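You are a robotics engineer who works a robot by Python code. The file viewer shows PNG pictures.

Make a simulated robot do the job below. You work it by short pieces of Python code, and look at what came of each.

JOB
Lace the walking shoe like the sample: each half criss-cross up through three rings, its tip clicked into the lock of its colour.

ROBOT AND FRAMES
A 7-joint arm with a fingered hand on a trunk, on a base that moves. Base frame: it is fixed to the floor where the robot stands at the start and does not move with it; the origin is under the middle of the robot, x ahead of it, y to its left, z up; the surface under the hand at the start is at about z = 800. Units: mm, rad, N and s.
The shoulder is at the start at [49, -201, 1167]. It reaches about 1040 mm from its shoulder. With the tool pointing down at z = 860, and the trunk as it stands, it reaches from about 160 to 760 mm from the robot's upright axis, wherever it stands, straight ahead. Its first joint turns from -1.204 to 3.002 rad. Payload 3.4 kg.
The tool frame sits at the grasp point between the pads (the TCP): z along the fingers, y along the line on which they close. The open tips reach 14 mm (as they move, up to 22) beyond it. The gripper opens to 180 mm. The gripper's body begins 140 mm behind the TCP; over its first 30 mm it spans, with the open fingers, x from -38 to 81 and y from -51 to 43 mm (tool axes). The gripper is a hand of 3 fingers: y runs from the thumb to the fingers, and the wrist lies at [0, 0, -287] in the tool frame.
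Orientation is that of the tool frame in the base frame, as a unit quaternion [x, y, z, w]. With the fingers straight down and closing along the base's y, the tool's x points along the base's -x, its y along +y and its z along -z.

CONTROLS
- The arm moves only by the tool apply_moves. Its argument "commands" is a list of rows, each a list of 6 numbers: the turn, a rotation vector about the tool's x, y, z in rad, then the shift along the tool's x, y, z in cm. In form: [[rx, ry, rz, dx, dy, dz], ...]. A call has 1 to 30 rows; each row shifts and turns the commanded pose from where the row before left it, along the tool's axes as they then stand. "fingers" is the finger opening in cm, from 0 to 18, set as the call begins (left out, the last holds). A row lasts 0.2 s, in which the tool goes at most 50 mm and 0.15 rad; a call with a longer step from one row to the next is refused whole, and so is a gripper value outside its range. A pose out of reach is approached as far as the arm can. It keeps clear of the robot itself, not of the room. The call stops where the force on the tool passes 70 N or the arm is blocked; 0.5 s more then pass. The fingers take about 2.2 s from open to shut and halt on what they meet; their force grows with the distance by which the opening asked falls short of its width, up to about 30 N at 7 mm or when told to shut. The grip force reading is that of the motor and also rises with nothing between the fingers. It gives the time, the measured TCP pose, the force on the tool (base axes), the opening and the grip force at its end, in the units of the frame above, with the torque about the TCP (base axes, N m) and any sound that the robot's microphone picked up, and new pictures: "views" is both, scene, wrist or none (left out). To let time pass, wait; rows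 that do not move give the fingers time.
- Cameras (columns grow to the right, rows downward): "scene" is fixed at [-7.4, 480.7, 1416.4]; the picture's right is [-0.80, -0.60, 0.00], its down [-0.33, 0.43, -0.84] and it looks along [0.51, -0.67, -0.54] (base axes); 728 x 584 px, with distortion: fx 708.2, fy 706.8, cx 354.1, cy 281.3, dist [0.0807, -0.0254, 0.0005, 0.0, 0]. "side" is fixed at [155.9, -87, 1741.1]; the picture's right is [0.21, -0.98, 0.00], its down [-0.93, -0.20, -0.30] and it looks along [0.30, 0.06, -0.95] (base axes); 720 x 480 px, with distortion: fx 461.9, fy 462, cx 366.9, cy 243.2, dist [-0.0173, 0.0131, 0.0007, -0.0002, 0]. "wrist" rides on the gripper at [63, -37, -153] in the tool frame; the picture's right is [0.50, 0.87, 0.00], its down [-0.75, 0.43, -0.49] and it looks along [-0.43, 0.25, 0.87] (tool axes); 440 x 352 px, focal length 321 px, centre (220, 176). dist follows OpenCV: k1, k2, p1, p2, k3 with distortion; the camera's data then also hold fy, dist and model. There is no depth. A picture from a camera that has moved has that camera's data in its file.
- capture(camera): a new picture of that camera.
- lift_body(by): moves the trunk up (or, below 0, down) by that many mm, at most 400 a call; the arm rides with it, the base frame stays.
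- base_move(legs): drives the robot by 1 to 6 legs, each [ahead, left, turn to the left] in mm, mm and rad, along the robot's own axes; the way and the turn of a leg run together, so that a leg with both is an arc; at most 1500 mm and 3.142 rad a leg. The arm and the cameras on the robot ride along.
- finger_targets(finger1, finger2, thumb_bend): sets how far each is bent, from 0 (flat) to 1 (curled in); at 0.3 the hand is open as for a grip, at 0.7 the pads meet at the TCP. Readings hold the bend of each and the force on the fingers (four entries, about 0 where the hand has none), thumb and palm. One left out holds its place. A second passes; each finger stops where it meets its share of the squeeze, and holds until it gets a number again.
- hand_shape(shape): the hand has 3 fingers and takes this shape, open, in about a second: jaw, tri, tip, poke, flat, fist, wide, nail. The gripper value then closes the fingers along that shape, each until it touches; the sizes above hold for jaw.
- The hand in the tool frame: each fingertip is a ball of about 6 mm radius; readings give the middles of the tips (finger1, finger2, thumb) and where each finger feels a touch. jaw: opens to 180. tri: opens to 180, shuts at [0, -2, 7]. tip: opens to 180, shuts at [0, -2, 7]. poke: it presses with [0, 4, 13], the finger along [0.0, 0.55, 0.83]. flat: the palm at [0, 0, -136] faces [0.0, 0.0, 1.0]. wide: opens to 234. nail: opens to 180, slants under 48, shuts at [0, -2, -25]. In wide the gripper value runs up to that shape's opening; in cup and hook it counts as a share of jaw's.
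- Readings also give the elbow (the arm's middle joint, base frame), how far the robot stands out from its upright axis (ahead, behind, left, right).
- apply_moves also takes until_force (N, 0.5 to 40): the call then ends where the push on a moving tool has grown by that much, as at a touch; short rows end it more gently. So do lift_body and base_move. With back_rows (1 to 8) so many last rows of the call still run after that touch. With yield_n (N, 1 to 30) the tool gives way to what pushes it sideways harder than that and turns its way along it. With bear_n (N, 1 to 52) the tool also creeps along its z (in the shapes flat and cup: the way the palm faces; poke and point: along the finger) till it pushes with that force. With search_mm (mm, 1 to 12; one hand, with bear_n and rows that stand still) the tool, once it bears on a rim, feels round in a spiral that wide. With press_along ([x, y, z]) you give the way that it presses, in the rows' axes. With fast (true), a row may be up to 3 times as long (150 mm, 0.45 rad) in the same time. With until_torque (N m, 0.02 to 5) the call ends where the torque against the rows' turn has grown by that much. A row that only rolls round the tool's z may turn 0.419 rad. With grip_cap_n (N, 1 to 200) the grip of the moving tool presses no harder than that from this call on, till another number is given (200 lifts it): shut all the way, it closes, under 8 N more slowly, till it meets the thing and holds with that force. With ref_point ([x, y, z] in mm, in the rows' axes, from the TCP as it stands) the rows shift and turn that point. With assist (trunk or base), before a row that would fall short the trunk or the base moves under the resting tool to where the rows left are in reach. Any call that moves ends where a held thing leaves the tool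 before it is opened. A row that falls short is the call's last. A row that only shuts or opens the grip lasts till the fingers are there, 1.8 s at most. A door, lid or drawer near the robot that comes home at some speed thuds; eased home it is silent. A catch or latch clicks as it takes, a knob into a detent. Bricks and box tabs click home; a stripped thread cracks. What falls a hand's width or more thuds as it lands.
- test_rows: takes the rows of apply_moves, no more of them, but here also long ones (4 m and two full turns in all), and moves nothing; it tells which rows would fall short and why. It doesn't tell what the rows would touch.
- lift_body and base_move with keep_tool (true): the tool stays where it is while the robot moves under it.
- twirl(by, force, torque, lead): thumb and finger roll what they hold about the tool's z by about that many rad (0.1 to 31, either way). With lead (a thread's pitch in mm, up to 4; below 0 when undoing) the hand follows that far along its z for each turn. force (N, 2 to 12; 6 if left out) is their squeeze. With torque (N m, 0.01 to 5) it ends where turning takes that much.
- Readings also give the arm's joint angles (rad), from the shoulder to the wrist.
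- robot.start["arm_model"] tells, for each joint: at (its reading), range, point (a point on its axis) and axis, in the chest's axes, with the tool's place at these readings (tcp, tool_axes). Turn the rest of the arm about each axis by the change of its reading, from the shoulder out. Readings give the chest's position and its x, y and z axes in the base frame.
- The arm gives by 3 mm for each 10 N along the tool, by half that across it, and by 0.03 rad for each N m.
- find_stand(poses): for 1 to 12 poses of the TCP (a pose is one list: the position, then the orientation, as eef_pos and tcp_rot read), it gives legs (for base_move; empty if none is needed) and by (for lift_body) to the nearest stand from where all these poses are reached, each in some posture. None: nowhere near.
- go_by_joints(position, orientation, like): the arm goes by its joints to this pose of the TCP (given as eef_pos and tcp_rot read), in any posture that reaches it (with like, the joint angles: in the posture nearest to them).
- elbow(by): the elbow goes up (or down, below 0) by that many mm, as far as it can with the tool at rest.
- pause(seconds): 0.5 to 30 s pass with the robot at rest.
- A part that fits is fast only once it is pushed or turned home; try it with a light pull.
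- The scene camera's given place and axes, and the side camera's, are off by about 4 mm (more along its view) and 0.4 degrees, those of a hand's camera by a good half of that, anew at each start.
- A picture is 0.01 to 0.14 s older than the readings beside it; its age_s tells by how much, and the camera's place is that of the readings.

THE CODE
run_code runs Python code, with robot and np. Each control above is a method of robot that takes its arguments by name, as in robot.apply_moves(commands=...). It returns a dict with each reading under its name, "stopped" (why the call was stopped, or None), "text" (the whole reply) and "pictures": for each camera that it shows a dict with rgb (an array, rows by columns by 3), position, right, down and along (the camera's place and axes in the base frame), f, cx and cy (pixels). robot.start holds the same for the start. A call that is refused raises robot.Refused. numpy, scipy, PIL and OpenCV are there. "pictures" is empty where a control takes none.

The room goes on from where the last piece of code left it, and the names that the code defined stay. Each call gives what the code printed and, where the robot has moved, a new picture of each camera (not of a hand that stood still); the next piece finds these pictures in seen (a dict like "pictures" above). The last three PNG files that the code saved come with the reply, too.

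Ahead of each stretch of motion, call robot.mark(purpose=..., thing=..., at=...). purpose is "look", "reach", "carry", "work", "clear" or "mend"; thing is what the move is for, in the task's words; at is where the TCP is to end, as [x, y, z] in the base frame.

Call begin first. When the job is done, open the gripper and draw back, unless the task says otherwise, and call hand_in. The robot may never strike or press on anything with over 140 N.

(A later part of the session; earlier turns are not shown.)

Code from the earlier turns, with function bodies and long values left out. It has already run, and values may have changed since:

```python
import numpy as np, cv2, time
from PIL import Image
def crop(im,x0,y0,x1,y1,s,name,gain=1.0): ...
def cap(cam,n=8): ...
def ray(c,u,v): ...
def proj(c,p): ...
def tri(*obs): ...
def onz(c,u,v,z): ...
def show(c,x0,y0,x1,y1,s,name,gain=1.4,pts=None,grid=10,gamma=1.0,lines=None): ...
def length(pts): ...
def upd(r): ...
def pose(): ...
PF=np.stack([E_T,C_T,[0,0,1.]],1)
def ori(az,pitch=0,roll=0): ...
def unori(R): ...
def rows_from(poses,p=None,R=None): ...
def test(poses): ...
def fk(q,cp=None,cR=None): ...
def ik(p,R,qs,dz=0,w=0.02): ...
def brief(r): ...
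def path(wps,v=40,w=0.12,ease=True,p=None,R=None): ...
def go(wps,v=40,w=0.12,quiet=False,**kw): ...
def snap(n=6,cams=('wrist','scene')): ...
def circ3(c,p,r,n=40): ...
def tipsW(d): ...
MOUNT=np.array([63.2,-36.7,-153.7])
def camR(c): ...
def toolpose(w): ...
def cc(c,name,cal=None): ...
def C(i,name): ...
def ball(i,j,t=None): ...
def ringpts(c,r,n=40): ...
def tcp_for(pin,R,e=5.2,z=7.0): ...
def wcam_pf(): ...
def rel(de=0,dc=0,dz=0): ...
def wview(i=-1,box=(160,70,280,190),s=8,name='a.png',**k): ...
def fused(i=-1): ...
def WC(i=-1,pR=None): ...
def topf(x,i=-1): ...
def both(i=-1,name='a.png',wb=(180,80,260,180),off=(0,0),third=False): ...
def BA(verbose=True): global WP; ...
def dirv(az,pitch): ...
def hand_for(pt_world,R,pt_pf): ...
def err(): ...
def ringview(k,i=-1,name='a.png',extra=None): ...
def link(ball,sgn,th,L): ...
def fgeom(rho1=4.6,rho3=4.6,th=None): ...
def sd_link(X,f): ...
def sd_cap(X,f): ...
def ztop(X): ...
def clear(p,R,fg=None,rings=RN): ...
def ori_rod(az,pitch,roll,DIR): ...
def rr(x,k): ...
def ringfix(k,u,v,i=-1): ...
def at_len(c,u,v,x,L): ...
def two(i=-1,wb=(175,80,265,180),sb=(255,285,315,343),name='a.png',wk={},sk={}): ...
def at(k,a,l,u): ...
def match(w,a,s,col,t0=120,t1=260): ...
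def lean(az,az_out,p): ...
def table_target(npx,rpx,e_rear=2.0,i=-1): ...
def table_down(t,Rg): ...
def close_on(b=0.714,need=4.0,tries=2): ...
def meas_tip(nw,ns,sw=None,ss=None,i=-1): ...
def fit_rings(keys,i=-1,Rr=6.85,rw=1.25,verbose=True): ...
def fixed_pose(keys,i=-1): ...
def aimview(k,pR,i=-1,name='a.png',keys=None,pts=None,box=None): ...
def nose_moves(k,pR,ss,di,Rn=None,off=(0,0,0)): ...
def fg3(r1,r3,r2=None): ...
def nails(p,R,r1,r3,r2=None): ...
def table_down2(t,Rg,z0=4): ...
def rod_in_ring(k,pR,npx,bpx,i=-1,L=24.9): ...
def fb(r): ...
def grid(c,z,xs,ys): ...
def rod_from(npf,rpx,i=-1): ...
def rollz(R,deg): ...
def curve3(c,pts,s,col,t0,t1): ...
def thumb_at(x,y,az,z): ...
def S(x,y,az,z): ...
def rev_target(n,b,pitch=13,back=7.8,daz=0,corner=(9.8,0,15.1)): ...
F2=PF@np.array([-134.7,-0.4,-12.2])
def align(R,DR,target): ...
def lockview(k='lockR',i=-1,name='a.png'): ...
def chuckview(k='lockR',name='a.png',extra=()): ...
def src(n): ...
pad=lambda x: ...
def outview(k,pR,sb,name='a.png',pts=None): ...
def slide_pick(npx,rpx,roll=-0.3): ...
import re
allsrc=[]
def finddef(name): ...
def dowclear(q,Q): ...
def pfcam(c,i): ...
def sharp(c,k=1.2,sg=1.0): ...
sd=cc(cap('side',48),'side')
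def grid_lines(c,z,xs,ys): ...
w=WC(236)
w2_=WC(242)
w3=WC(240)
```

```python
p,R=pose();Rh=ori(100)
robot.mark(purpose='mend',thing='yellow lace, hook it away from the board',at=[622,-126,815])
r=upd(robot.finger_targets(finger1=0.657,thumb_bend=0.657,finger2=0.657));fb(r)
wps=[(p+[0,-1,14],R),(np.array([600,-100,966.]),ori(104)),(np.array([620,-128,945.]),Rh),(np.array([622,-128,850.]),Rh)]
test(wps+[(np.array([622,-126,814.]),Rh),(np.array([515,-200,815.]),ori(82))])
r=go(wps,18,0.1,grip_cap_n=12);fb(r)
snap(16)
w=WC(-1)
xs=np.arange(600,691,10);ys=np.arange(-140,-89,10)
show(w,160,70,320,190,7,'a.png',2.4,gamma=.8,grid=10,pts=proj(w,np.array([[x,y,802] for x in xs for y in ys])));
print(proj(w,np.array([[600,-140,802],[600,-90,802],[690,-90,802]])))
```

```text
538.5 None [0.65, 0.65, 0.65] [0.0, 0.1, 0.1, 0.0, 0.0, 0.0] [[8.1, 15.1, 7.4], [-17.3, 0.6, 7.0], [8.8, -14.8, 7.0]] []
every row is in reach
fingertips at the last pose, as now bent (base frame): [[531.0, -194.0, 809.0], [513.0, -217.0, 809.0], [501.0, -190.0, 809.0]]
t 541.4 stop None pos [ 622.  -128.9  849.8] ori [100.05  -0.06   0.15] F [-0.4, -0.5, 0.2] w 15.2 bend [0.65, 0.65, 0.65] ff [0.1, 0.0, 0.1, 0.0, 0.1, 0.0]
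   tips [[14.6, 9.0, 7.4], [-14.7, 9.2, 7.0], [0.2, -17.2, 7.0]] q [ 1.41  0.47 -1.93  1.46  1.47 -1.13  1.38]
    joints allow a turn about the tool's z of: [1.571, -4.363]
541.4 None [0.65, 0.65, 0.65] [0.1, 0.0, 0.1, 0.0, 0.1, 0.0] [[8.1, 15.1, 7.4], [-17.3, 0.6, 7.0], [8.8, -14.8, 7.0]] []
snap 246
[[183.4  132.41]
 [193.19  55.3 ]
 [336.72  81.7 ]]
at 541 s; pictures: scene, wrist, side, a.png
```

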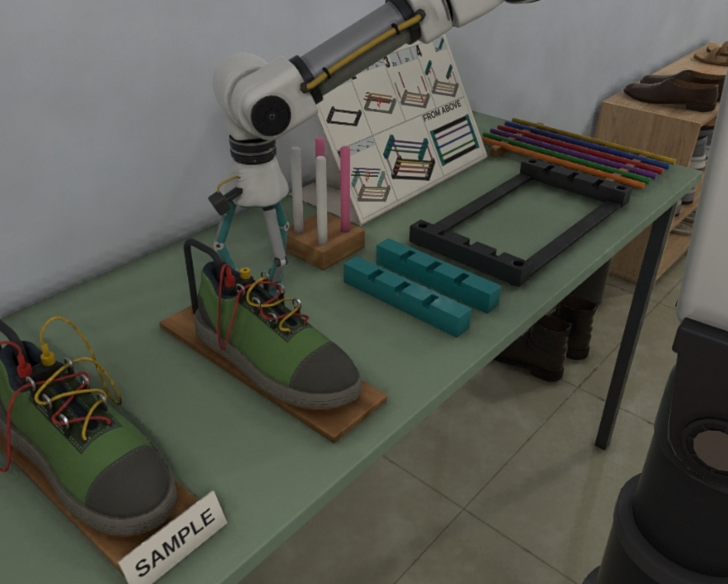

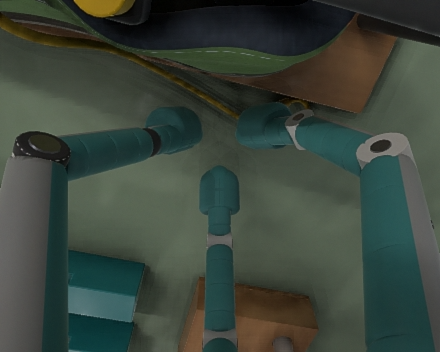

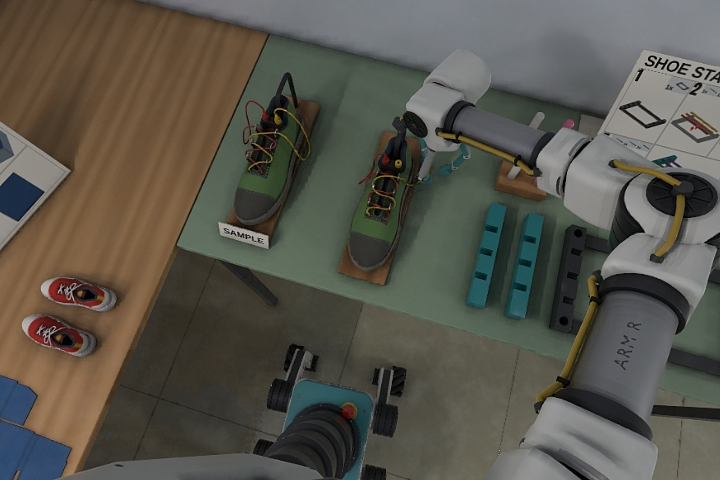

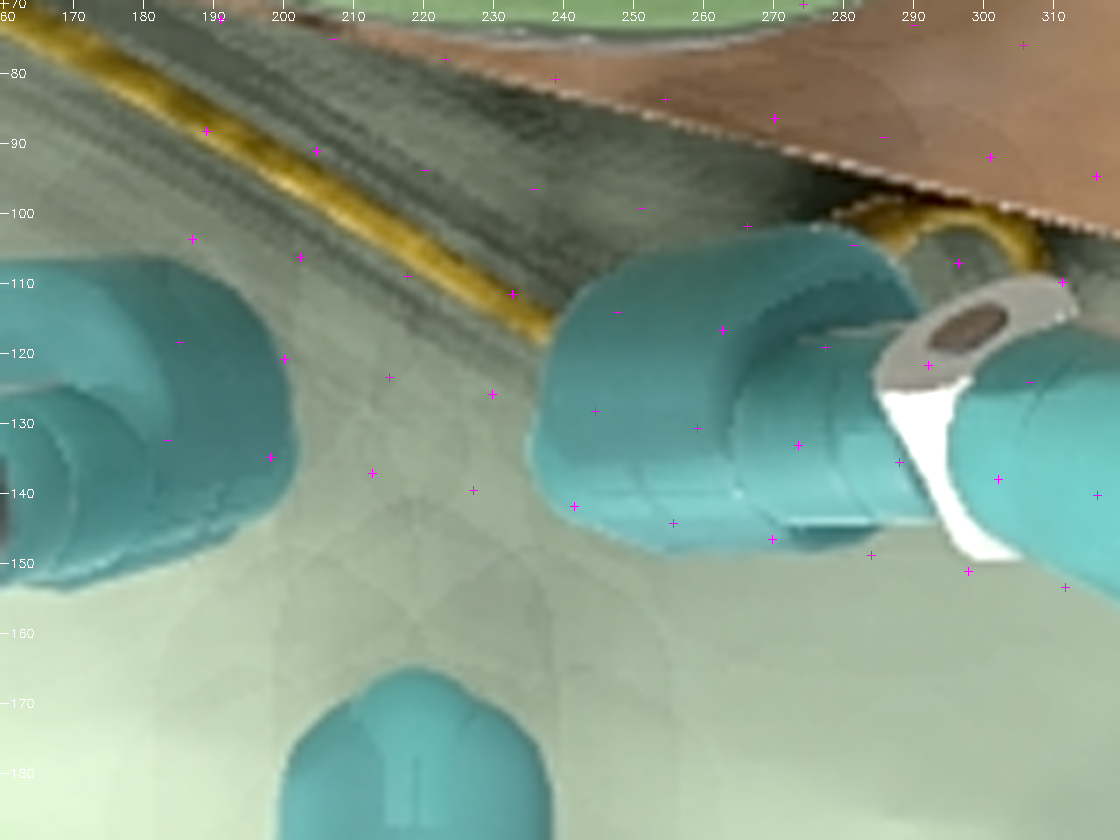

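```python
t=np.array([621,-126,815.2])-err()
poses=path([(t+[0,0,5],Rh)],9,0.1)+[(t+[0,0,z],Rh) for z in (3,1.8,1.0,0.3,-0.4,-1.1,-1.8)]
r=upd(robot.apply_moves(commands=rows_from(poses),until_force=1.5));brief(r);fb(r)
snap(12)
show(WC(-1),140,70,320,200,6,'a.png',2.6,gamma=.8,grid=10);print(fused()[0])
```

```text
t 544.4 stop None pos [ 619.  -125.4  814.1] ori [100.05  -0.1    0.05] F [-0.1, -0.6, 0.7] w 15.2 bend [0.65, 0.65, 0.65] ff [0.0, 0.8, 0.0, 0.0, 0.0, 0.0]
   tips [[14.6, 9.0, 7.4], [-14.7, 9.2, 7.0], [0.2, -17.2, 7.0]] q [ 1.35  0.44 -1.94  1.39  1.44 -1.09  1.37]
    touch: [-, [-14.9, 10.0, 14.6], -] | joints allow a turn about the tool's z of: [1.571, -4.363]
544.4 None [0.65, 0.65, 0.65] [0.0, 0.8, 0.0, 0.0, 0.0, 0.0] [[8.1, 15.1, 7.4], [-17.3, 0.6, 7.0], [8.8, -14.8, 7.0]] [None, [-17.9, 1.2, 14.6], None]
snap 247
[ 619.7  -124.86  814.07]
at 544 s; pictures: scene, wrist, side, a.png
```

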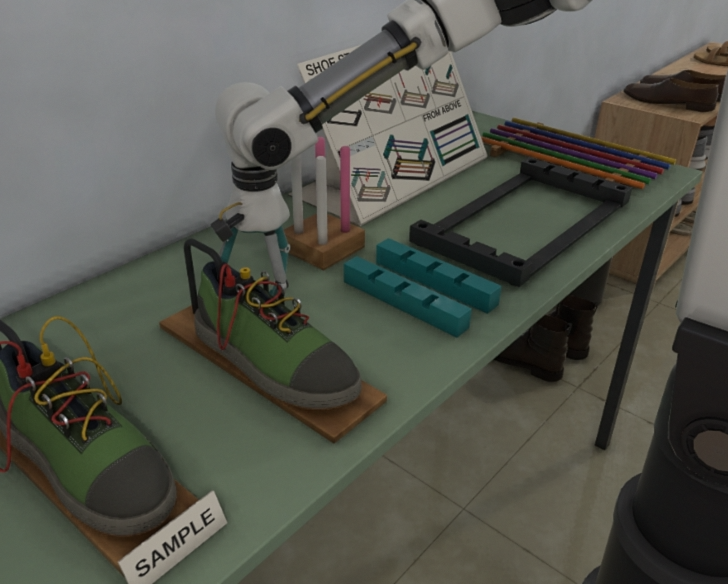

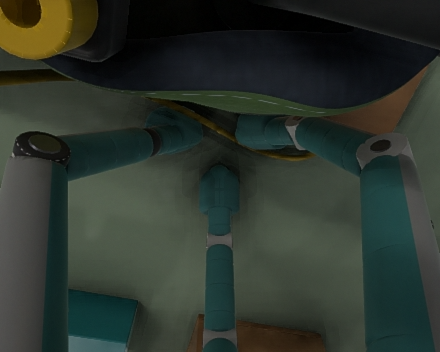

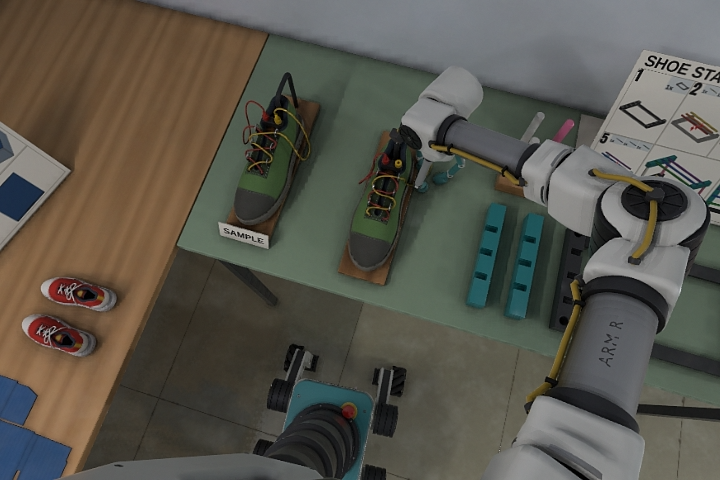

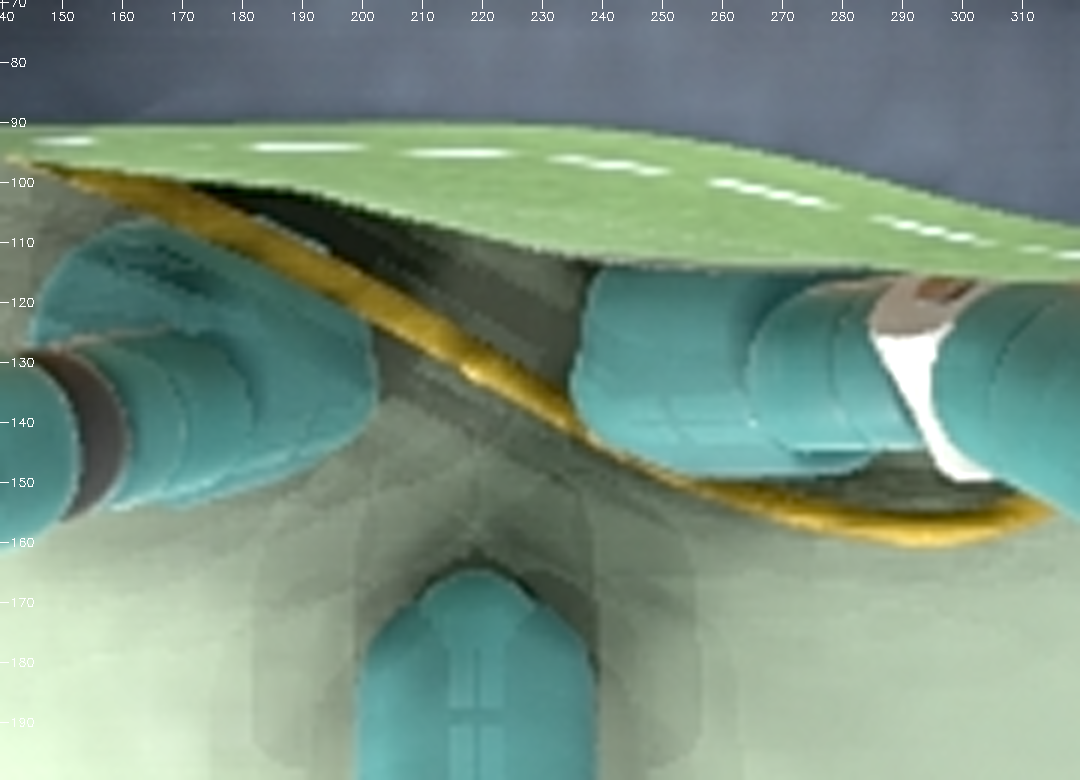

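```python
wa,wb=WC(246),WC(247)
for px in ((180,108),(200,120),(218,131),(235,140.5),(258,151.5)):
    best=None
    for z in np.arange(800,830,0.25):
        x=onz(wb,*px,z);u,v=proj(wa,x);vv=np.interp(u,[160,180,200,218,237,260],[71.5,83.3,95,105.6,116.8,128])
        if best is None or abs(v-vv)<best[0]: best=(abs(v-vv),x,topf(x,247))
    print(px,best[1].round(1),best[2].round(1))
```

```text
(180, 108) [ 595.4 -108.1  800. ] [ 20.7 -21.   14.1]
(200, 120) [ 607. -113.  800.] [ 13.9 -10.4  14.1]
(218, 131) [ 617.8 -117.3  800.8] [ 7.7 -0.6 13.3]
(235, 140.5) [ 628.3 -121.6  800. ] [ 1.7  9.1 14.1]
(258, 151.5) [ 642.8 -126.1  800. ] [-5.2 22.6 14. ]
at 544 s; pictures: none, as the robot has not moved
```

```python
p,R=pose()
r=upd(robot.apply_moves(commands=rows_from([(p+[0,0,0.6],R)])))
r=upd(robot.finger_targets(finger1=0.692,thumb_bend=0.692,finger2=0.692));fb(r)
p,R=pose();z0=p[2]+0.3
robot.mark(purpose='mend',thing='yellow lace, draw the tip out into the open',at=[522,-200,815])
r=go([(np.array([607,-155,z0]),ori(98))],8,0.08,until_force=4);fb(r)
snap(12)
show(WC(-1),120,40,340,200,5,'a.png',2.4,gamma=.8,grid=10);print(fused()[0])
```

```text
545.9 None [0.69, 0.67, 0.69] [0.0, 2.5, 0.0, 0.1, 0.0, 0.0] [[2.8, 7.1, 7.3], [-13.9, 0.3, 7.7], [4.9, -8.1, 7.1]] [None, [-12.5, 0.8, 14.7], None]
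t 548.1 stop None pos [ 606.7 -153.2  816.7] ori [97.83 -0.    0.  ] F [0.2, -0.8, 2.2] w 0.3 bend [0.69, 0.69, 0.69] ff [0.1, 2.4, 0.0, 0.0, 0.0, 0.0]
   tips [[7.5, 3.4, 6.8], [-5.9, 4.7, 9.0], [0.2, -9.5, 7.1]] q [ 1.37  0.51 -1.96  1.47  1.42 -1.07  1.42]
    touch: [-, [-7.1, 3.7, 16.8], -] | joints allow a turn about the tool's z of: [1.571, -4.363]
548.1 None [0.69, 0.69, 0.69] [0.1, 2.4, 0.0, 0.0, 0.0, 0.0] [[4.8, 6.7, 6.8], [-7.5, 1.1, 9.0], [4.9, -8.1, 7.1]] [None, [-8.0, -0.3, 16.8], None]
snap 248
[ 608.29 -153.42  816.14]
at 548 s; pictures: scene, wrist, side, a.png
```

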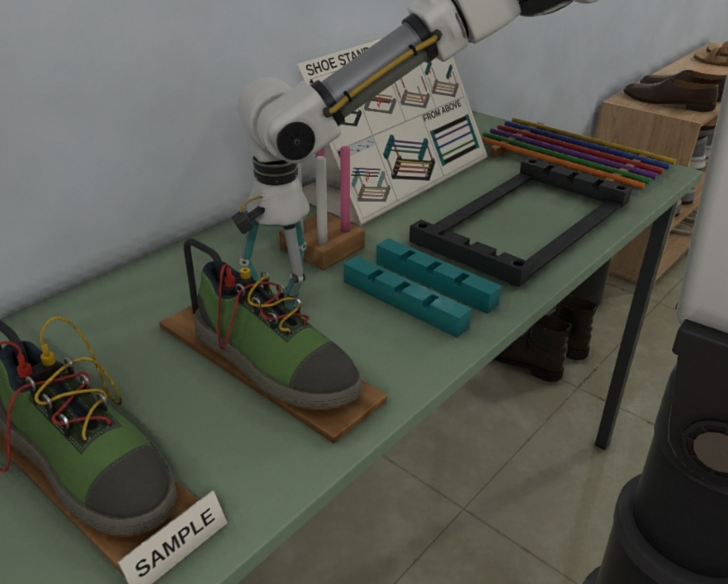

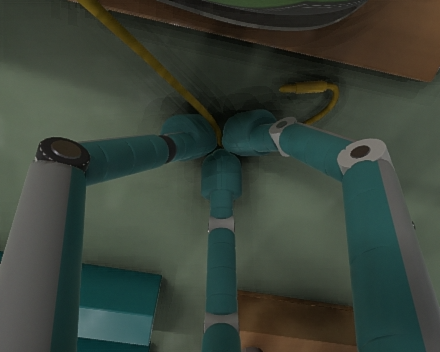

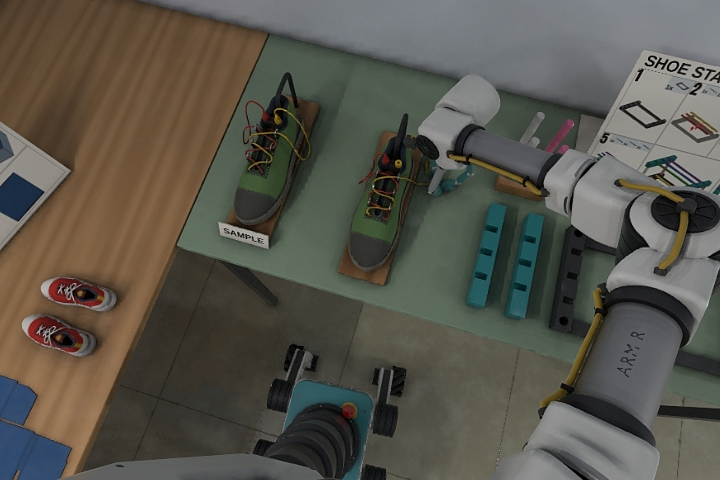

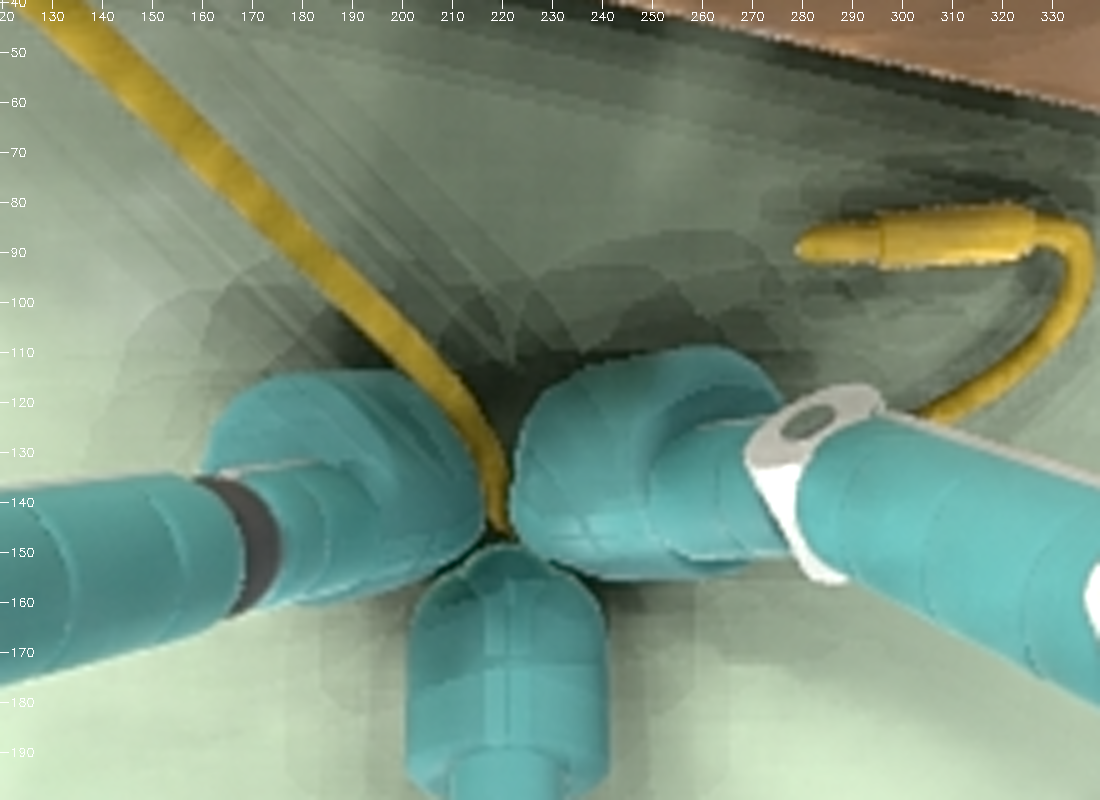

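```python
p,R=pose();z0=p[2]+1.0
r=go([(np.array([598,-165,z0]),ori(96)),(np.array([565,-186,z0+0.2]),ori(90)),(np.array([512,-200,z0+0.2]),ori(84))],10,0.08,until_force=4);fb(r)
snap(12)
show(WC(-1),160,20,420,200,4,'a.png',2.4,gamma=.8,grid=20);print(fused()[0])
```

```text
t 553.1 stop None pos [ 512.2 -201.5  816.4] ori [84.36 -0.32 -0.07] F [0.3, -0.3, 1.0] w 0.3 bend [0.69, 0.69, 0.69] ff [0.0, 0.3, 0.0, 0.1, 0.0, 0.0]
   tips [[8.9, 3.5, 7.9], [-5.5, 5.7, 8.9], [0.2, -9.5, 7.1]] q [ 1.36  0.76 -2.02  1.84  1.23 -1.05  1.82]
    joints allow a turn about the tool's z of: [1.222, -4.887]
553.1 None [0.69, 0.69, 0.69] [0.0, 0.3, 0.0, 0.1, 0.0, 0.0] [[6.0, 7.5, 7.9], [-7.6, 2.2, 8.9], [4.9, -8.1, 7.1]] []
snap 249
[ 513.23 -201.15  816.1 ]
at 553 s; pictures: scene, wrist, side, a.png
```

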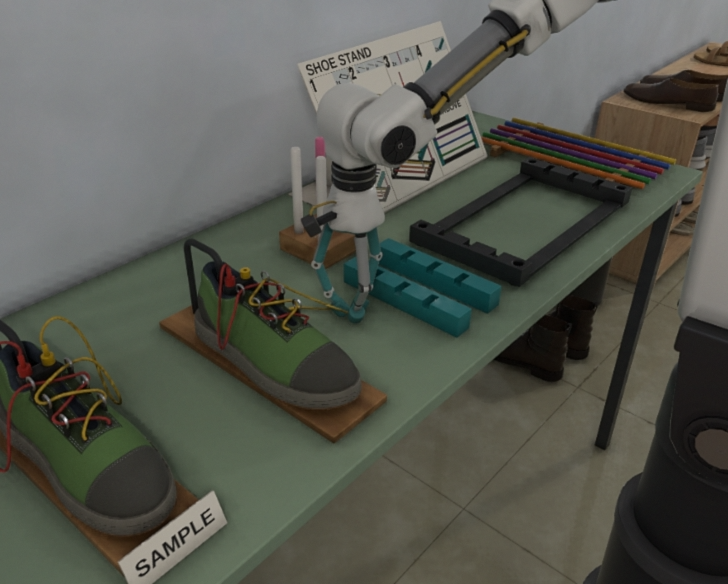

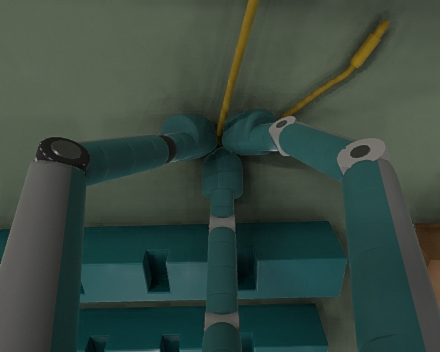

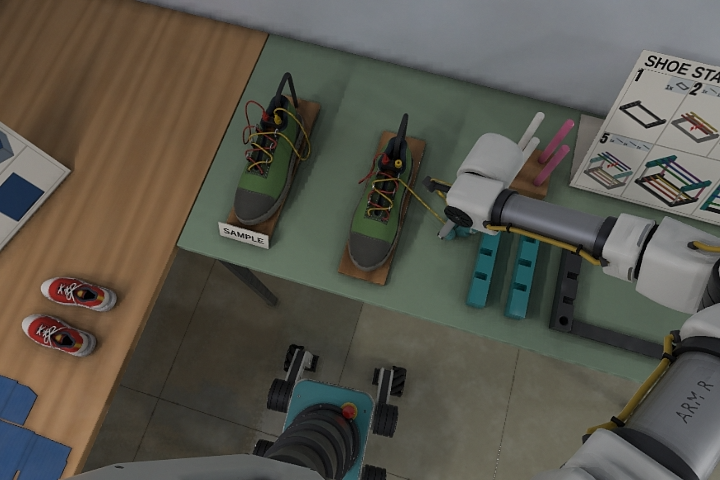

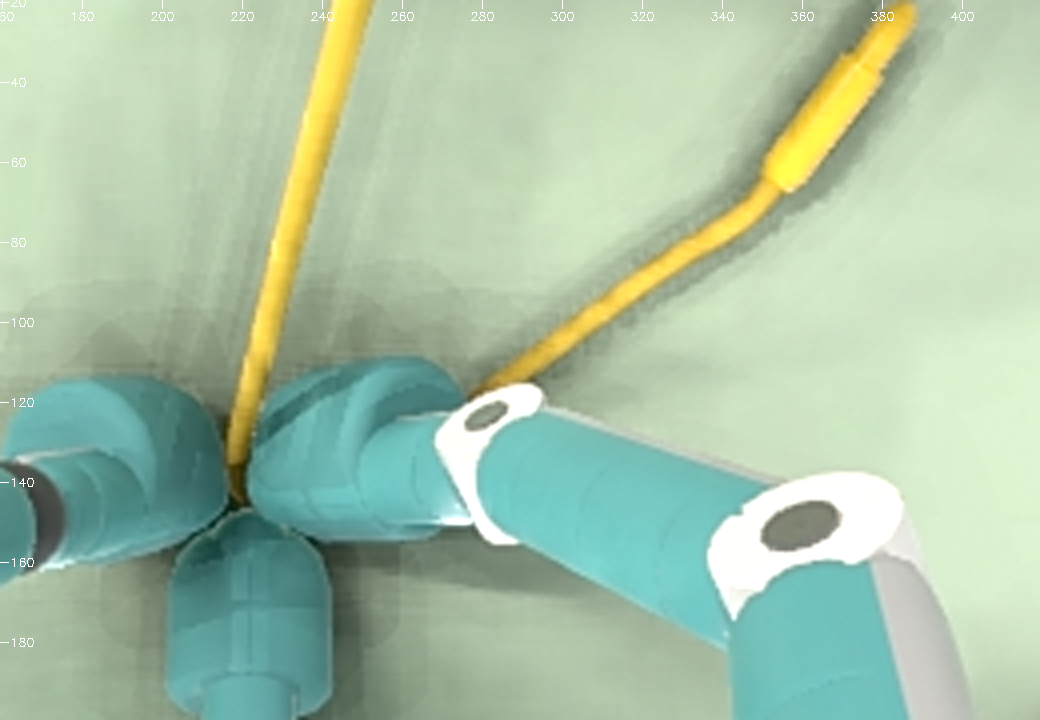

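```python
w=WC(-1);n=onz(w,386,21,802.6);b=onz(w,354,64.5,803);dr=(n-b)/np.linalg.norm(n-b);hd=np.degrees(np.arctan2(dr[1],dr[0]))%360
print(n,b,np.linalg.norm(n-b),hd,onz(w,280,118,802))
tg,Rg=rev_target(n,b);print(tg,unori(Rg),'f2',tg+Rg@F2,'knuckles',[(tg+Rg@PF@np.array(k)).round(0) for k in ((24,42,-17),(24,-42,-17),(32,56,-63),(32,-56,-63))],'cam',tg+Rg@MOUNT)
sd=cc(cap('side',16),'side');show(sd,345,140,475,250,8,'a.png',1.6,grid=10);
show(C(-1,'scene'),200,235,380,360,6,'b.png',1.7,gamma=.9);
```

```text
[ 598.63 -146.28  802.6 ] [ 585.35 -164.79  803.  ] 22.789544405393812 54.33369915902781 [ 548.1  -189.53  802.  ]
[ 590.61 -156.84  817.31] [234.33  13.    -1.5 ] f2 [666.13 -52.86 859.48] knuckles [array([ 541., -155.,  830.]), array([ 609., -203.,  827.]), array([ 520., -162.,  873.]), array([ 611., -227.,  870.])] cam [ 532.36 -245.23  950.57]
at 553 s; pictures: a.png, b.png
```

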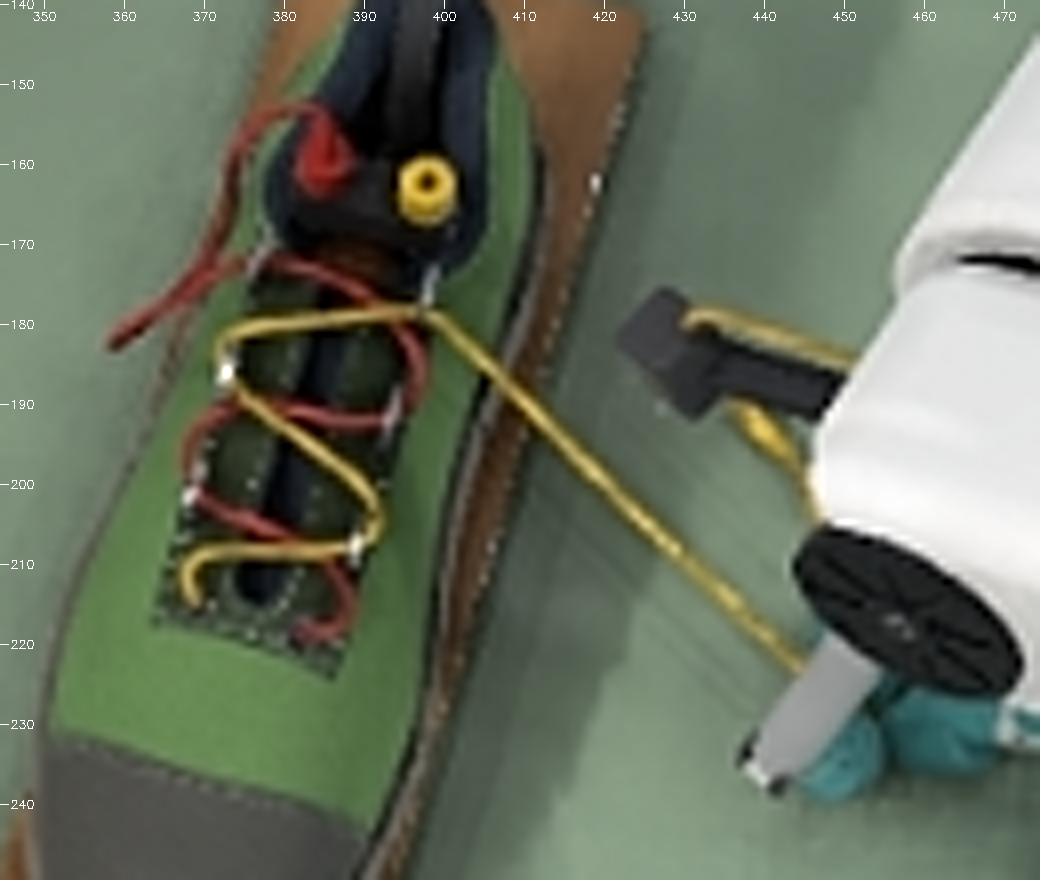

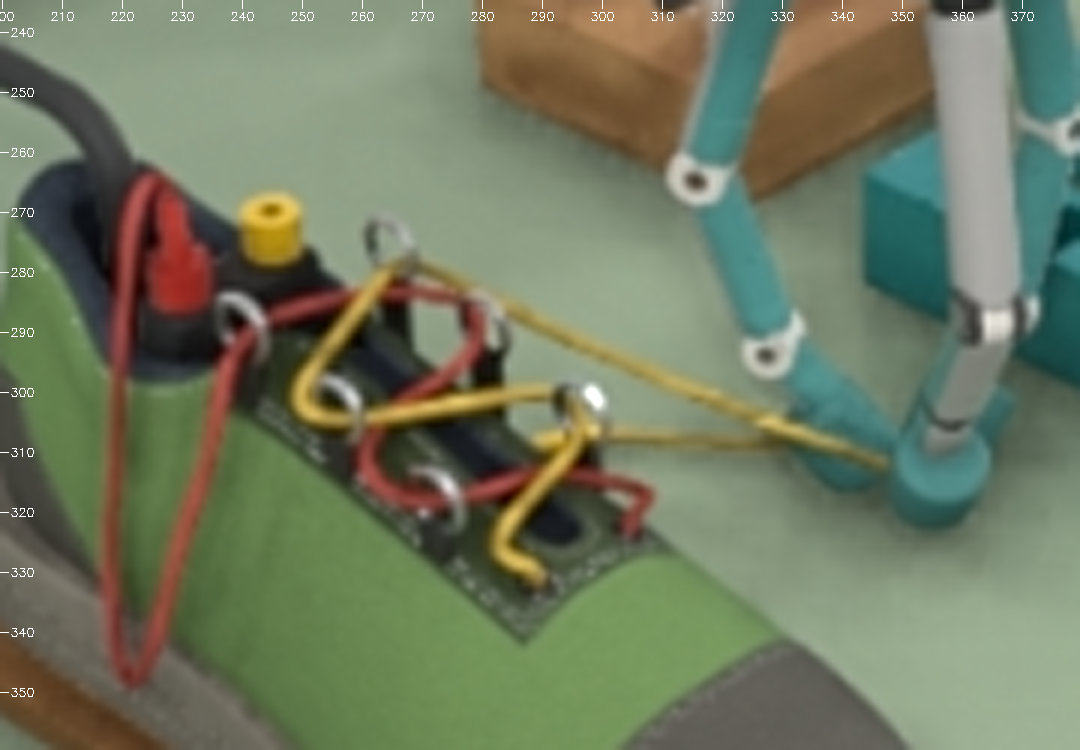

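```python
p,R=pose()
robot.mark(purpose='mend',thing='yellow lace, draw the tip out into the open',at=[474,-181,816])
r=go([(np.array([492,-192.5,p[2]+0.2]),ori(80)),(np.array([474,-180.5,p[2]+0.2]),ori(76))],10,0.08,until_force=3);fb(r)
snap(12)
show(WC(-1),160,20,440,200,4,'a.png',2.4,gamma=.8,grid=20);print(fused()[0])
```

```text
t 555.4 stop None pos [ 475.1 -180.   816.2] ori [75.8   0.16  0.02] F [-0.6, -0.3, -0.9] w 0.3 bend [0.69, 0.69, 0.69] ff [0.0, 0.2, 0.1, 0.1, 0.0, 0.0]
   tips [[8.9, 3.5, 7.9], [-5.5, 5.7, 8.9], [0.2, -9.5, 7.1]] q [ 1.33  0.78 -2.    1.95  1.14 -1.1   2.09]
    joints allow a turn about the tool's z of: [1.047, -5.236]
555.4 None [0.69, 0.69, 0.69] [0.0, 0.2, 0.1, 0.1, 0.0, 0.0] [[6.0, 7.5, 7.9], [-7.6, 2.2, 8.9], [4.9, -8.1, 7.1]] []
snap 250
[ 475.41 -180.03  816.58]
at 555 s; pictures: scene, wrist, side, a.png
```

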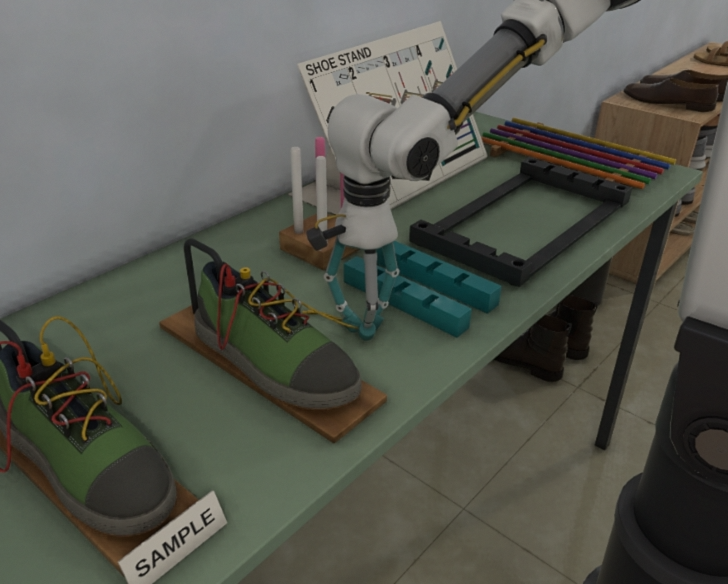

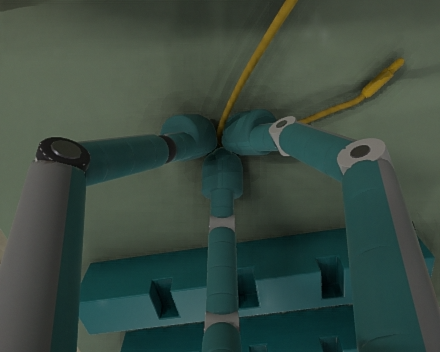

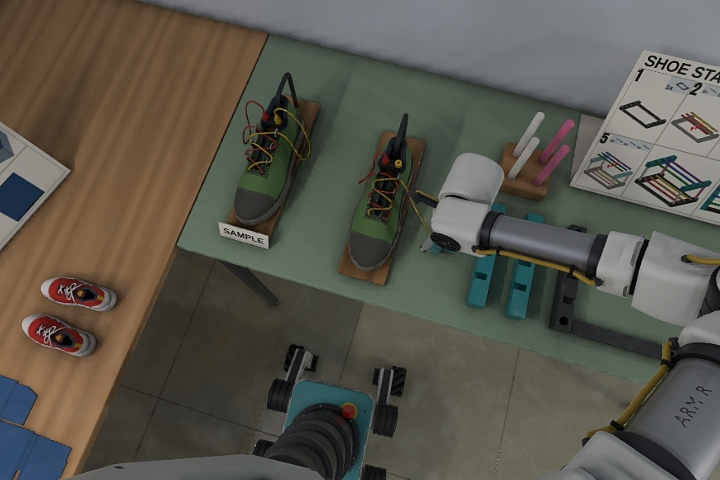

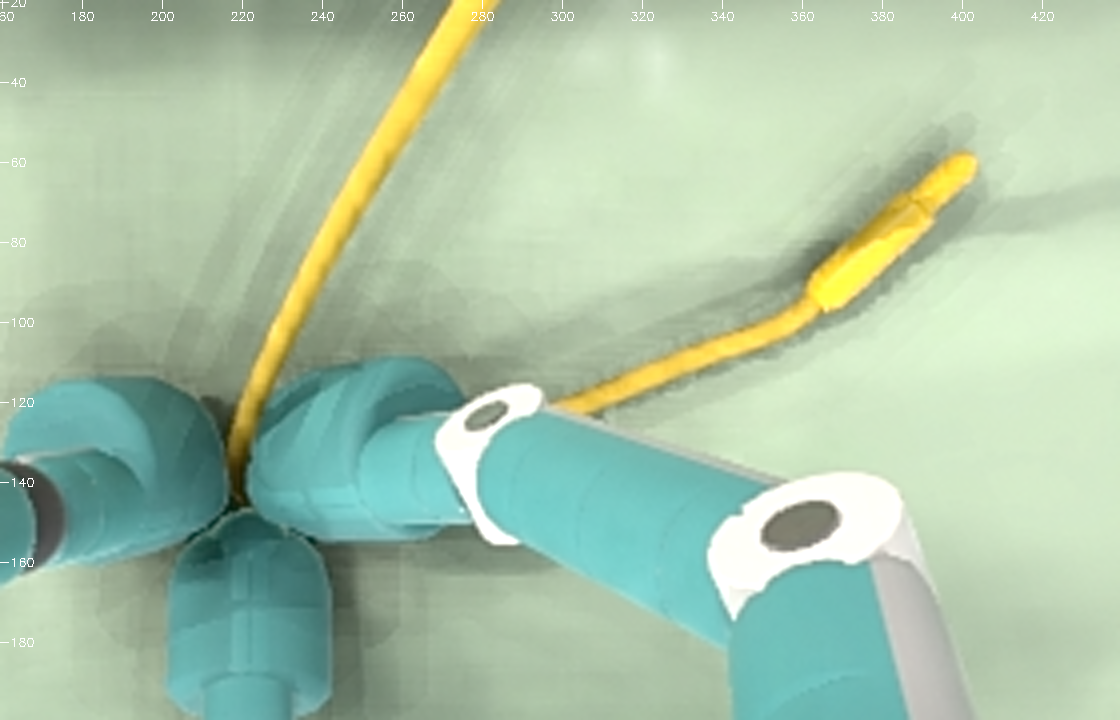

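```python
w=WC(-1);n=onz(w,402.5,58.5,802.6);b=onz(w,364.5,94.5,803);dr=(n-b)/np.linalg.norm(n-b);hd=np.degrees(np.arctan2(dr[1],dr[0]))%360
print(n,b,np.linalg.norm(n-b),hd)
tg,Rg=rev_target(n,b);print(tg,unori(Rg),'f2',tg+Rg@F2,'knuckles',[(tg+Rg@PF@np.array(k)).round(0) for k in ((24,42,-17),(24,-42,-17),(32,56,-63),(32,-56,-63))],'cam',tg+Rg@MOUNT)
azg=unori(Rg)[0]
p,R=pose()
wps=[(p+[5,1,9],R),(p+[12,0,32],ori(82)),(np.array([515,-192,880.]),ori(125)),(np.array([545,-186,878.]),ori(180,4)),(tg+[0,0,36],ori(azg-2,12,-1))]
test(wps+[(tg,Rg)])
robot.mark(purpose='mend',thing='yellow tip, pick it up again by its sleeve',at=[float(x) for x in tg])
r=upd(robot.finger_targets(finger1=0.662,thumb_bend=0.662,finger2=0.65));fb(r)
r=go(wps,12,0.145);fb(r)
snap(12)
show(WC(-1),140,40,300,200,6,'a.png',2.2,gamma=.85,grid=10,pts=proj(WC(-1),np.array([n,b])));
```

```text
[ 575.87 -158.1   802.6 ] [ 556.7  -171.79  803.  ] 23.554837708171135 35.53965947967673
[ 565.03 -165.93  816.64] [215.54  13.    -1.5 ] f2 [670.02 -91.82 858.81] knuckles [array([ 519., -148.,  829.]), array([ 568., -216.,  827.]), array([ 496., -148.,  872.]), array([ 562., -239.,  869.])] cam [ 481.41 -230.83  949.9 ]
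every row is in reach
fingertips at the last pose, as now bent (base frame): [[558.0, -162.0, 809.0], [571.0, -160.0, 810.0], [567.0, -174.0, 809.0]]
556.3 None [0.66, 0.65, 0.66] [0.1, 0.1, 0.0, 0.0, 0.0, 0.1] [[7.4, 13.8, 8.3], [-17.8, -0.4, 6.8], [8.0, -12.8, 6.9]] []
t 560.8 stop None pos [ 565.4 -165.7  854.1] ori [213.39  12.02  -0.68] F [0.3, -0.1, -0.1] w 11.7 bend [0.66, 0.65, 0.66] ff [0.0, 0.0, 0.0, 0.0, 0.0, 0.0]
   tips [[13.6, 7.3, 7.8], [-15.6, 8.5, 6.8], [0.5, -15.1, 6.9]] q [ 1.52  0.74 -2.17  1.87  1.15 -0.81 -0.31]
    joints allow a turn about the tool's z of: [3.491, -2.793]
560.8 None [0.66, 0.65, 0.66] [0.0, 0.0, 0.0, 0.0, 0.0, 0.0] [[8.1, 13.1, 7.8], [-17.8, -0.4, 6.8], [8.0, -12.8, 6.9]] []
snap 251
at 561 s; pictures: scene, wrist, side, a.png
```

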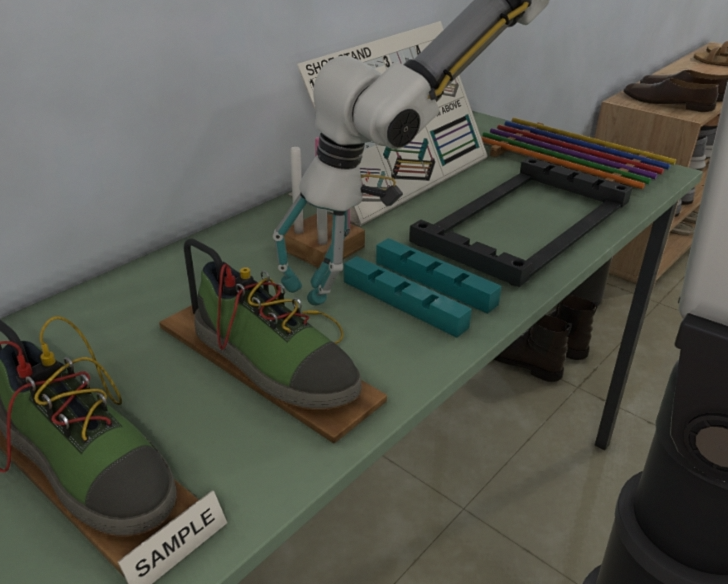

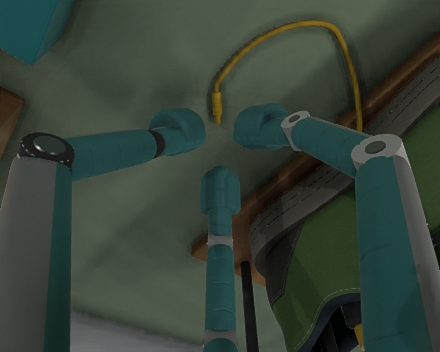

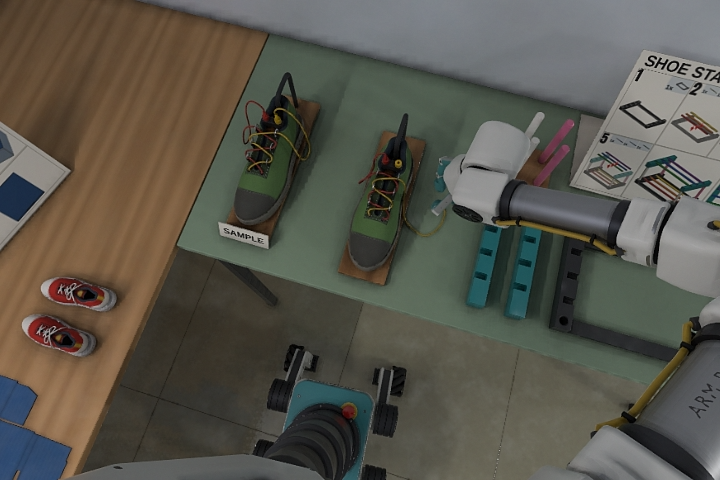

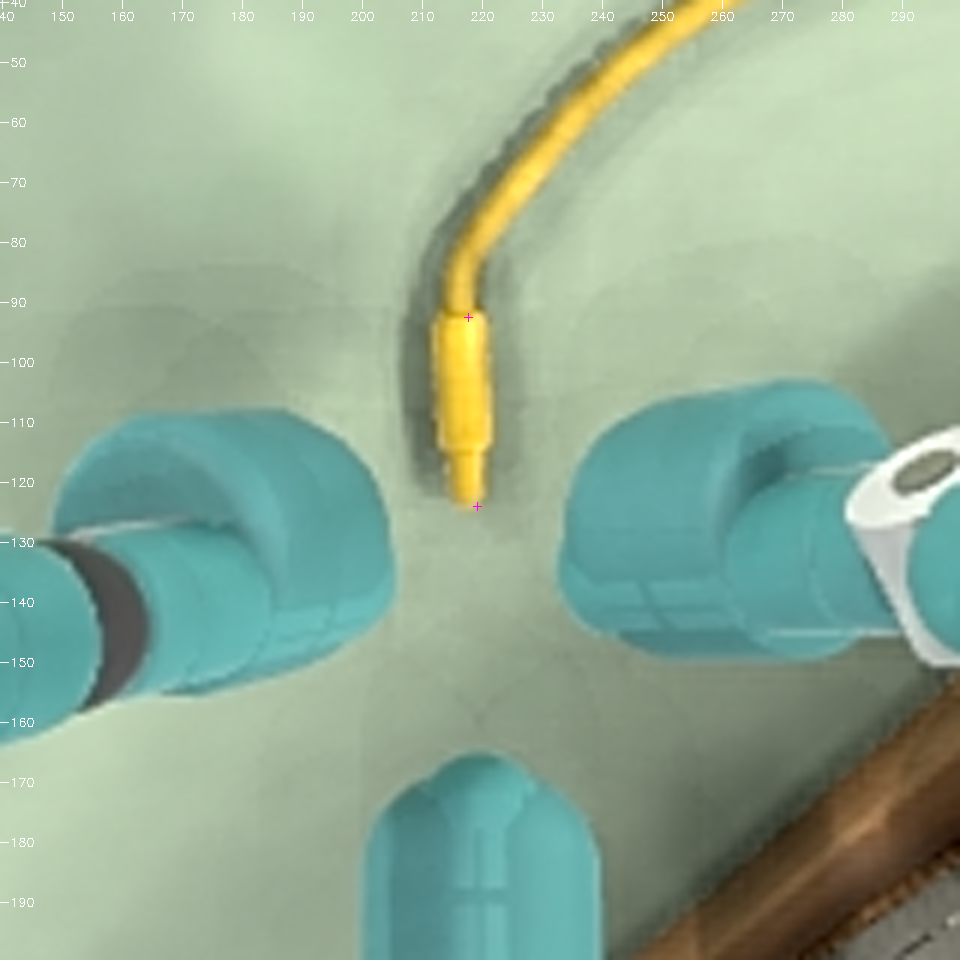

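```python
w=WC(-1);n=onz(w,217.8,124.3,802.6);b=onz(w,216.3,91.2,803);dr=(n-b)/np.linalg.norm(n-b)
print(n,b,np.linalg.norm(n-b))
tg,Rg=rev_target(n,b);print(tg,unori(Rg),'f2',tg+Rg@F2)
r=upd(robot.finger_targets(finger2=0.03));fb(r)
r=go([(tg+[0,0,10],Rg),(tg+[0,0,1.8],Rg)],7,0.1,grip_cap_n=12);fb(r)
snap(8)
ims=[show(WC(i),195,110,245,175,10,None,2.0,gamma=.85,grid=10) for i in (129,230,-1)]
Image.fromarray(np.hstack(ims)).save('a.png')
print(topf(n),topf(b),topf(b+dr*7.8))
```

```text
[ 576.59 -158.64  802.6 ] [ 556.48 -172.91  803.  ] 24.65812833547982
[ 565.83 -166.74  817.25] [215.36  13.    -1.5 ] f2 [671.04 -92.95 859.42]
562.1 None [0.66, 0.45, 0.66] [0.0, 0.1, 0.0, 0.1, 0.0, 0.0] [[8.1, 13.1, 7.8], [-61.8, -0.5, 10.9], [8.0, -12.8, 6.9]] []
t 564.0 stop None pos [ 565.3 -166.7  818.1] ori [215.35  12.94  -1.67] F [0.7, 0.3, -0.1] w 11.7 bend [0.66, 0.14, 0.66] ff [0.0, 0.0, 0.0, 0.0, 0.1, 0.0]
   tips [[13.6, 7.3, 7.8], [-102.7, 59.6, -5.9], [0.5, -15.1, 6.9]] q [ 1.42  0.74 -2.13  1.8   1.11 -0.77 -0.38]
    joints allow a turn about the tool's z of: [3.665, -2.793]
564.0 None [0.66, 0.14, 0.66] [0.0, 0.0, 0.0, 0.0, 0.1, 0.0] [[8.1, 13.1, 7.8], [-118.7, 0.3, -5.9], [8.0, -12.8, 6.9]] []
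snap 252
[-9.7  -0.76 17.88] [14.24 -0.57 11.96] [ 6.66 -0.63 13.83]
at 564 s; pictures: scene, wrist, side, a.png
```

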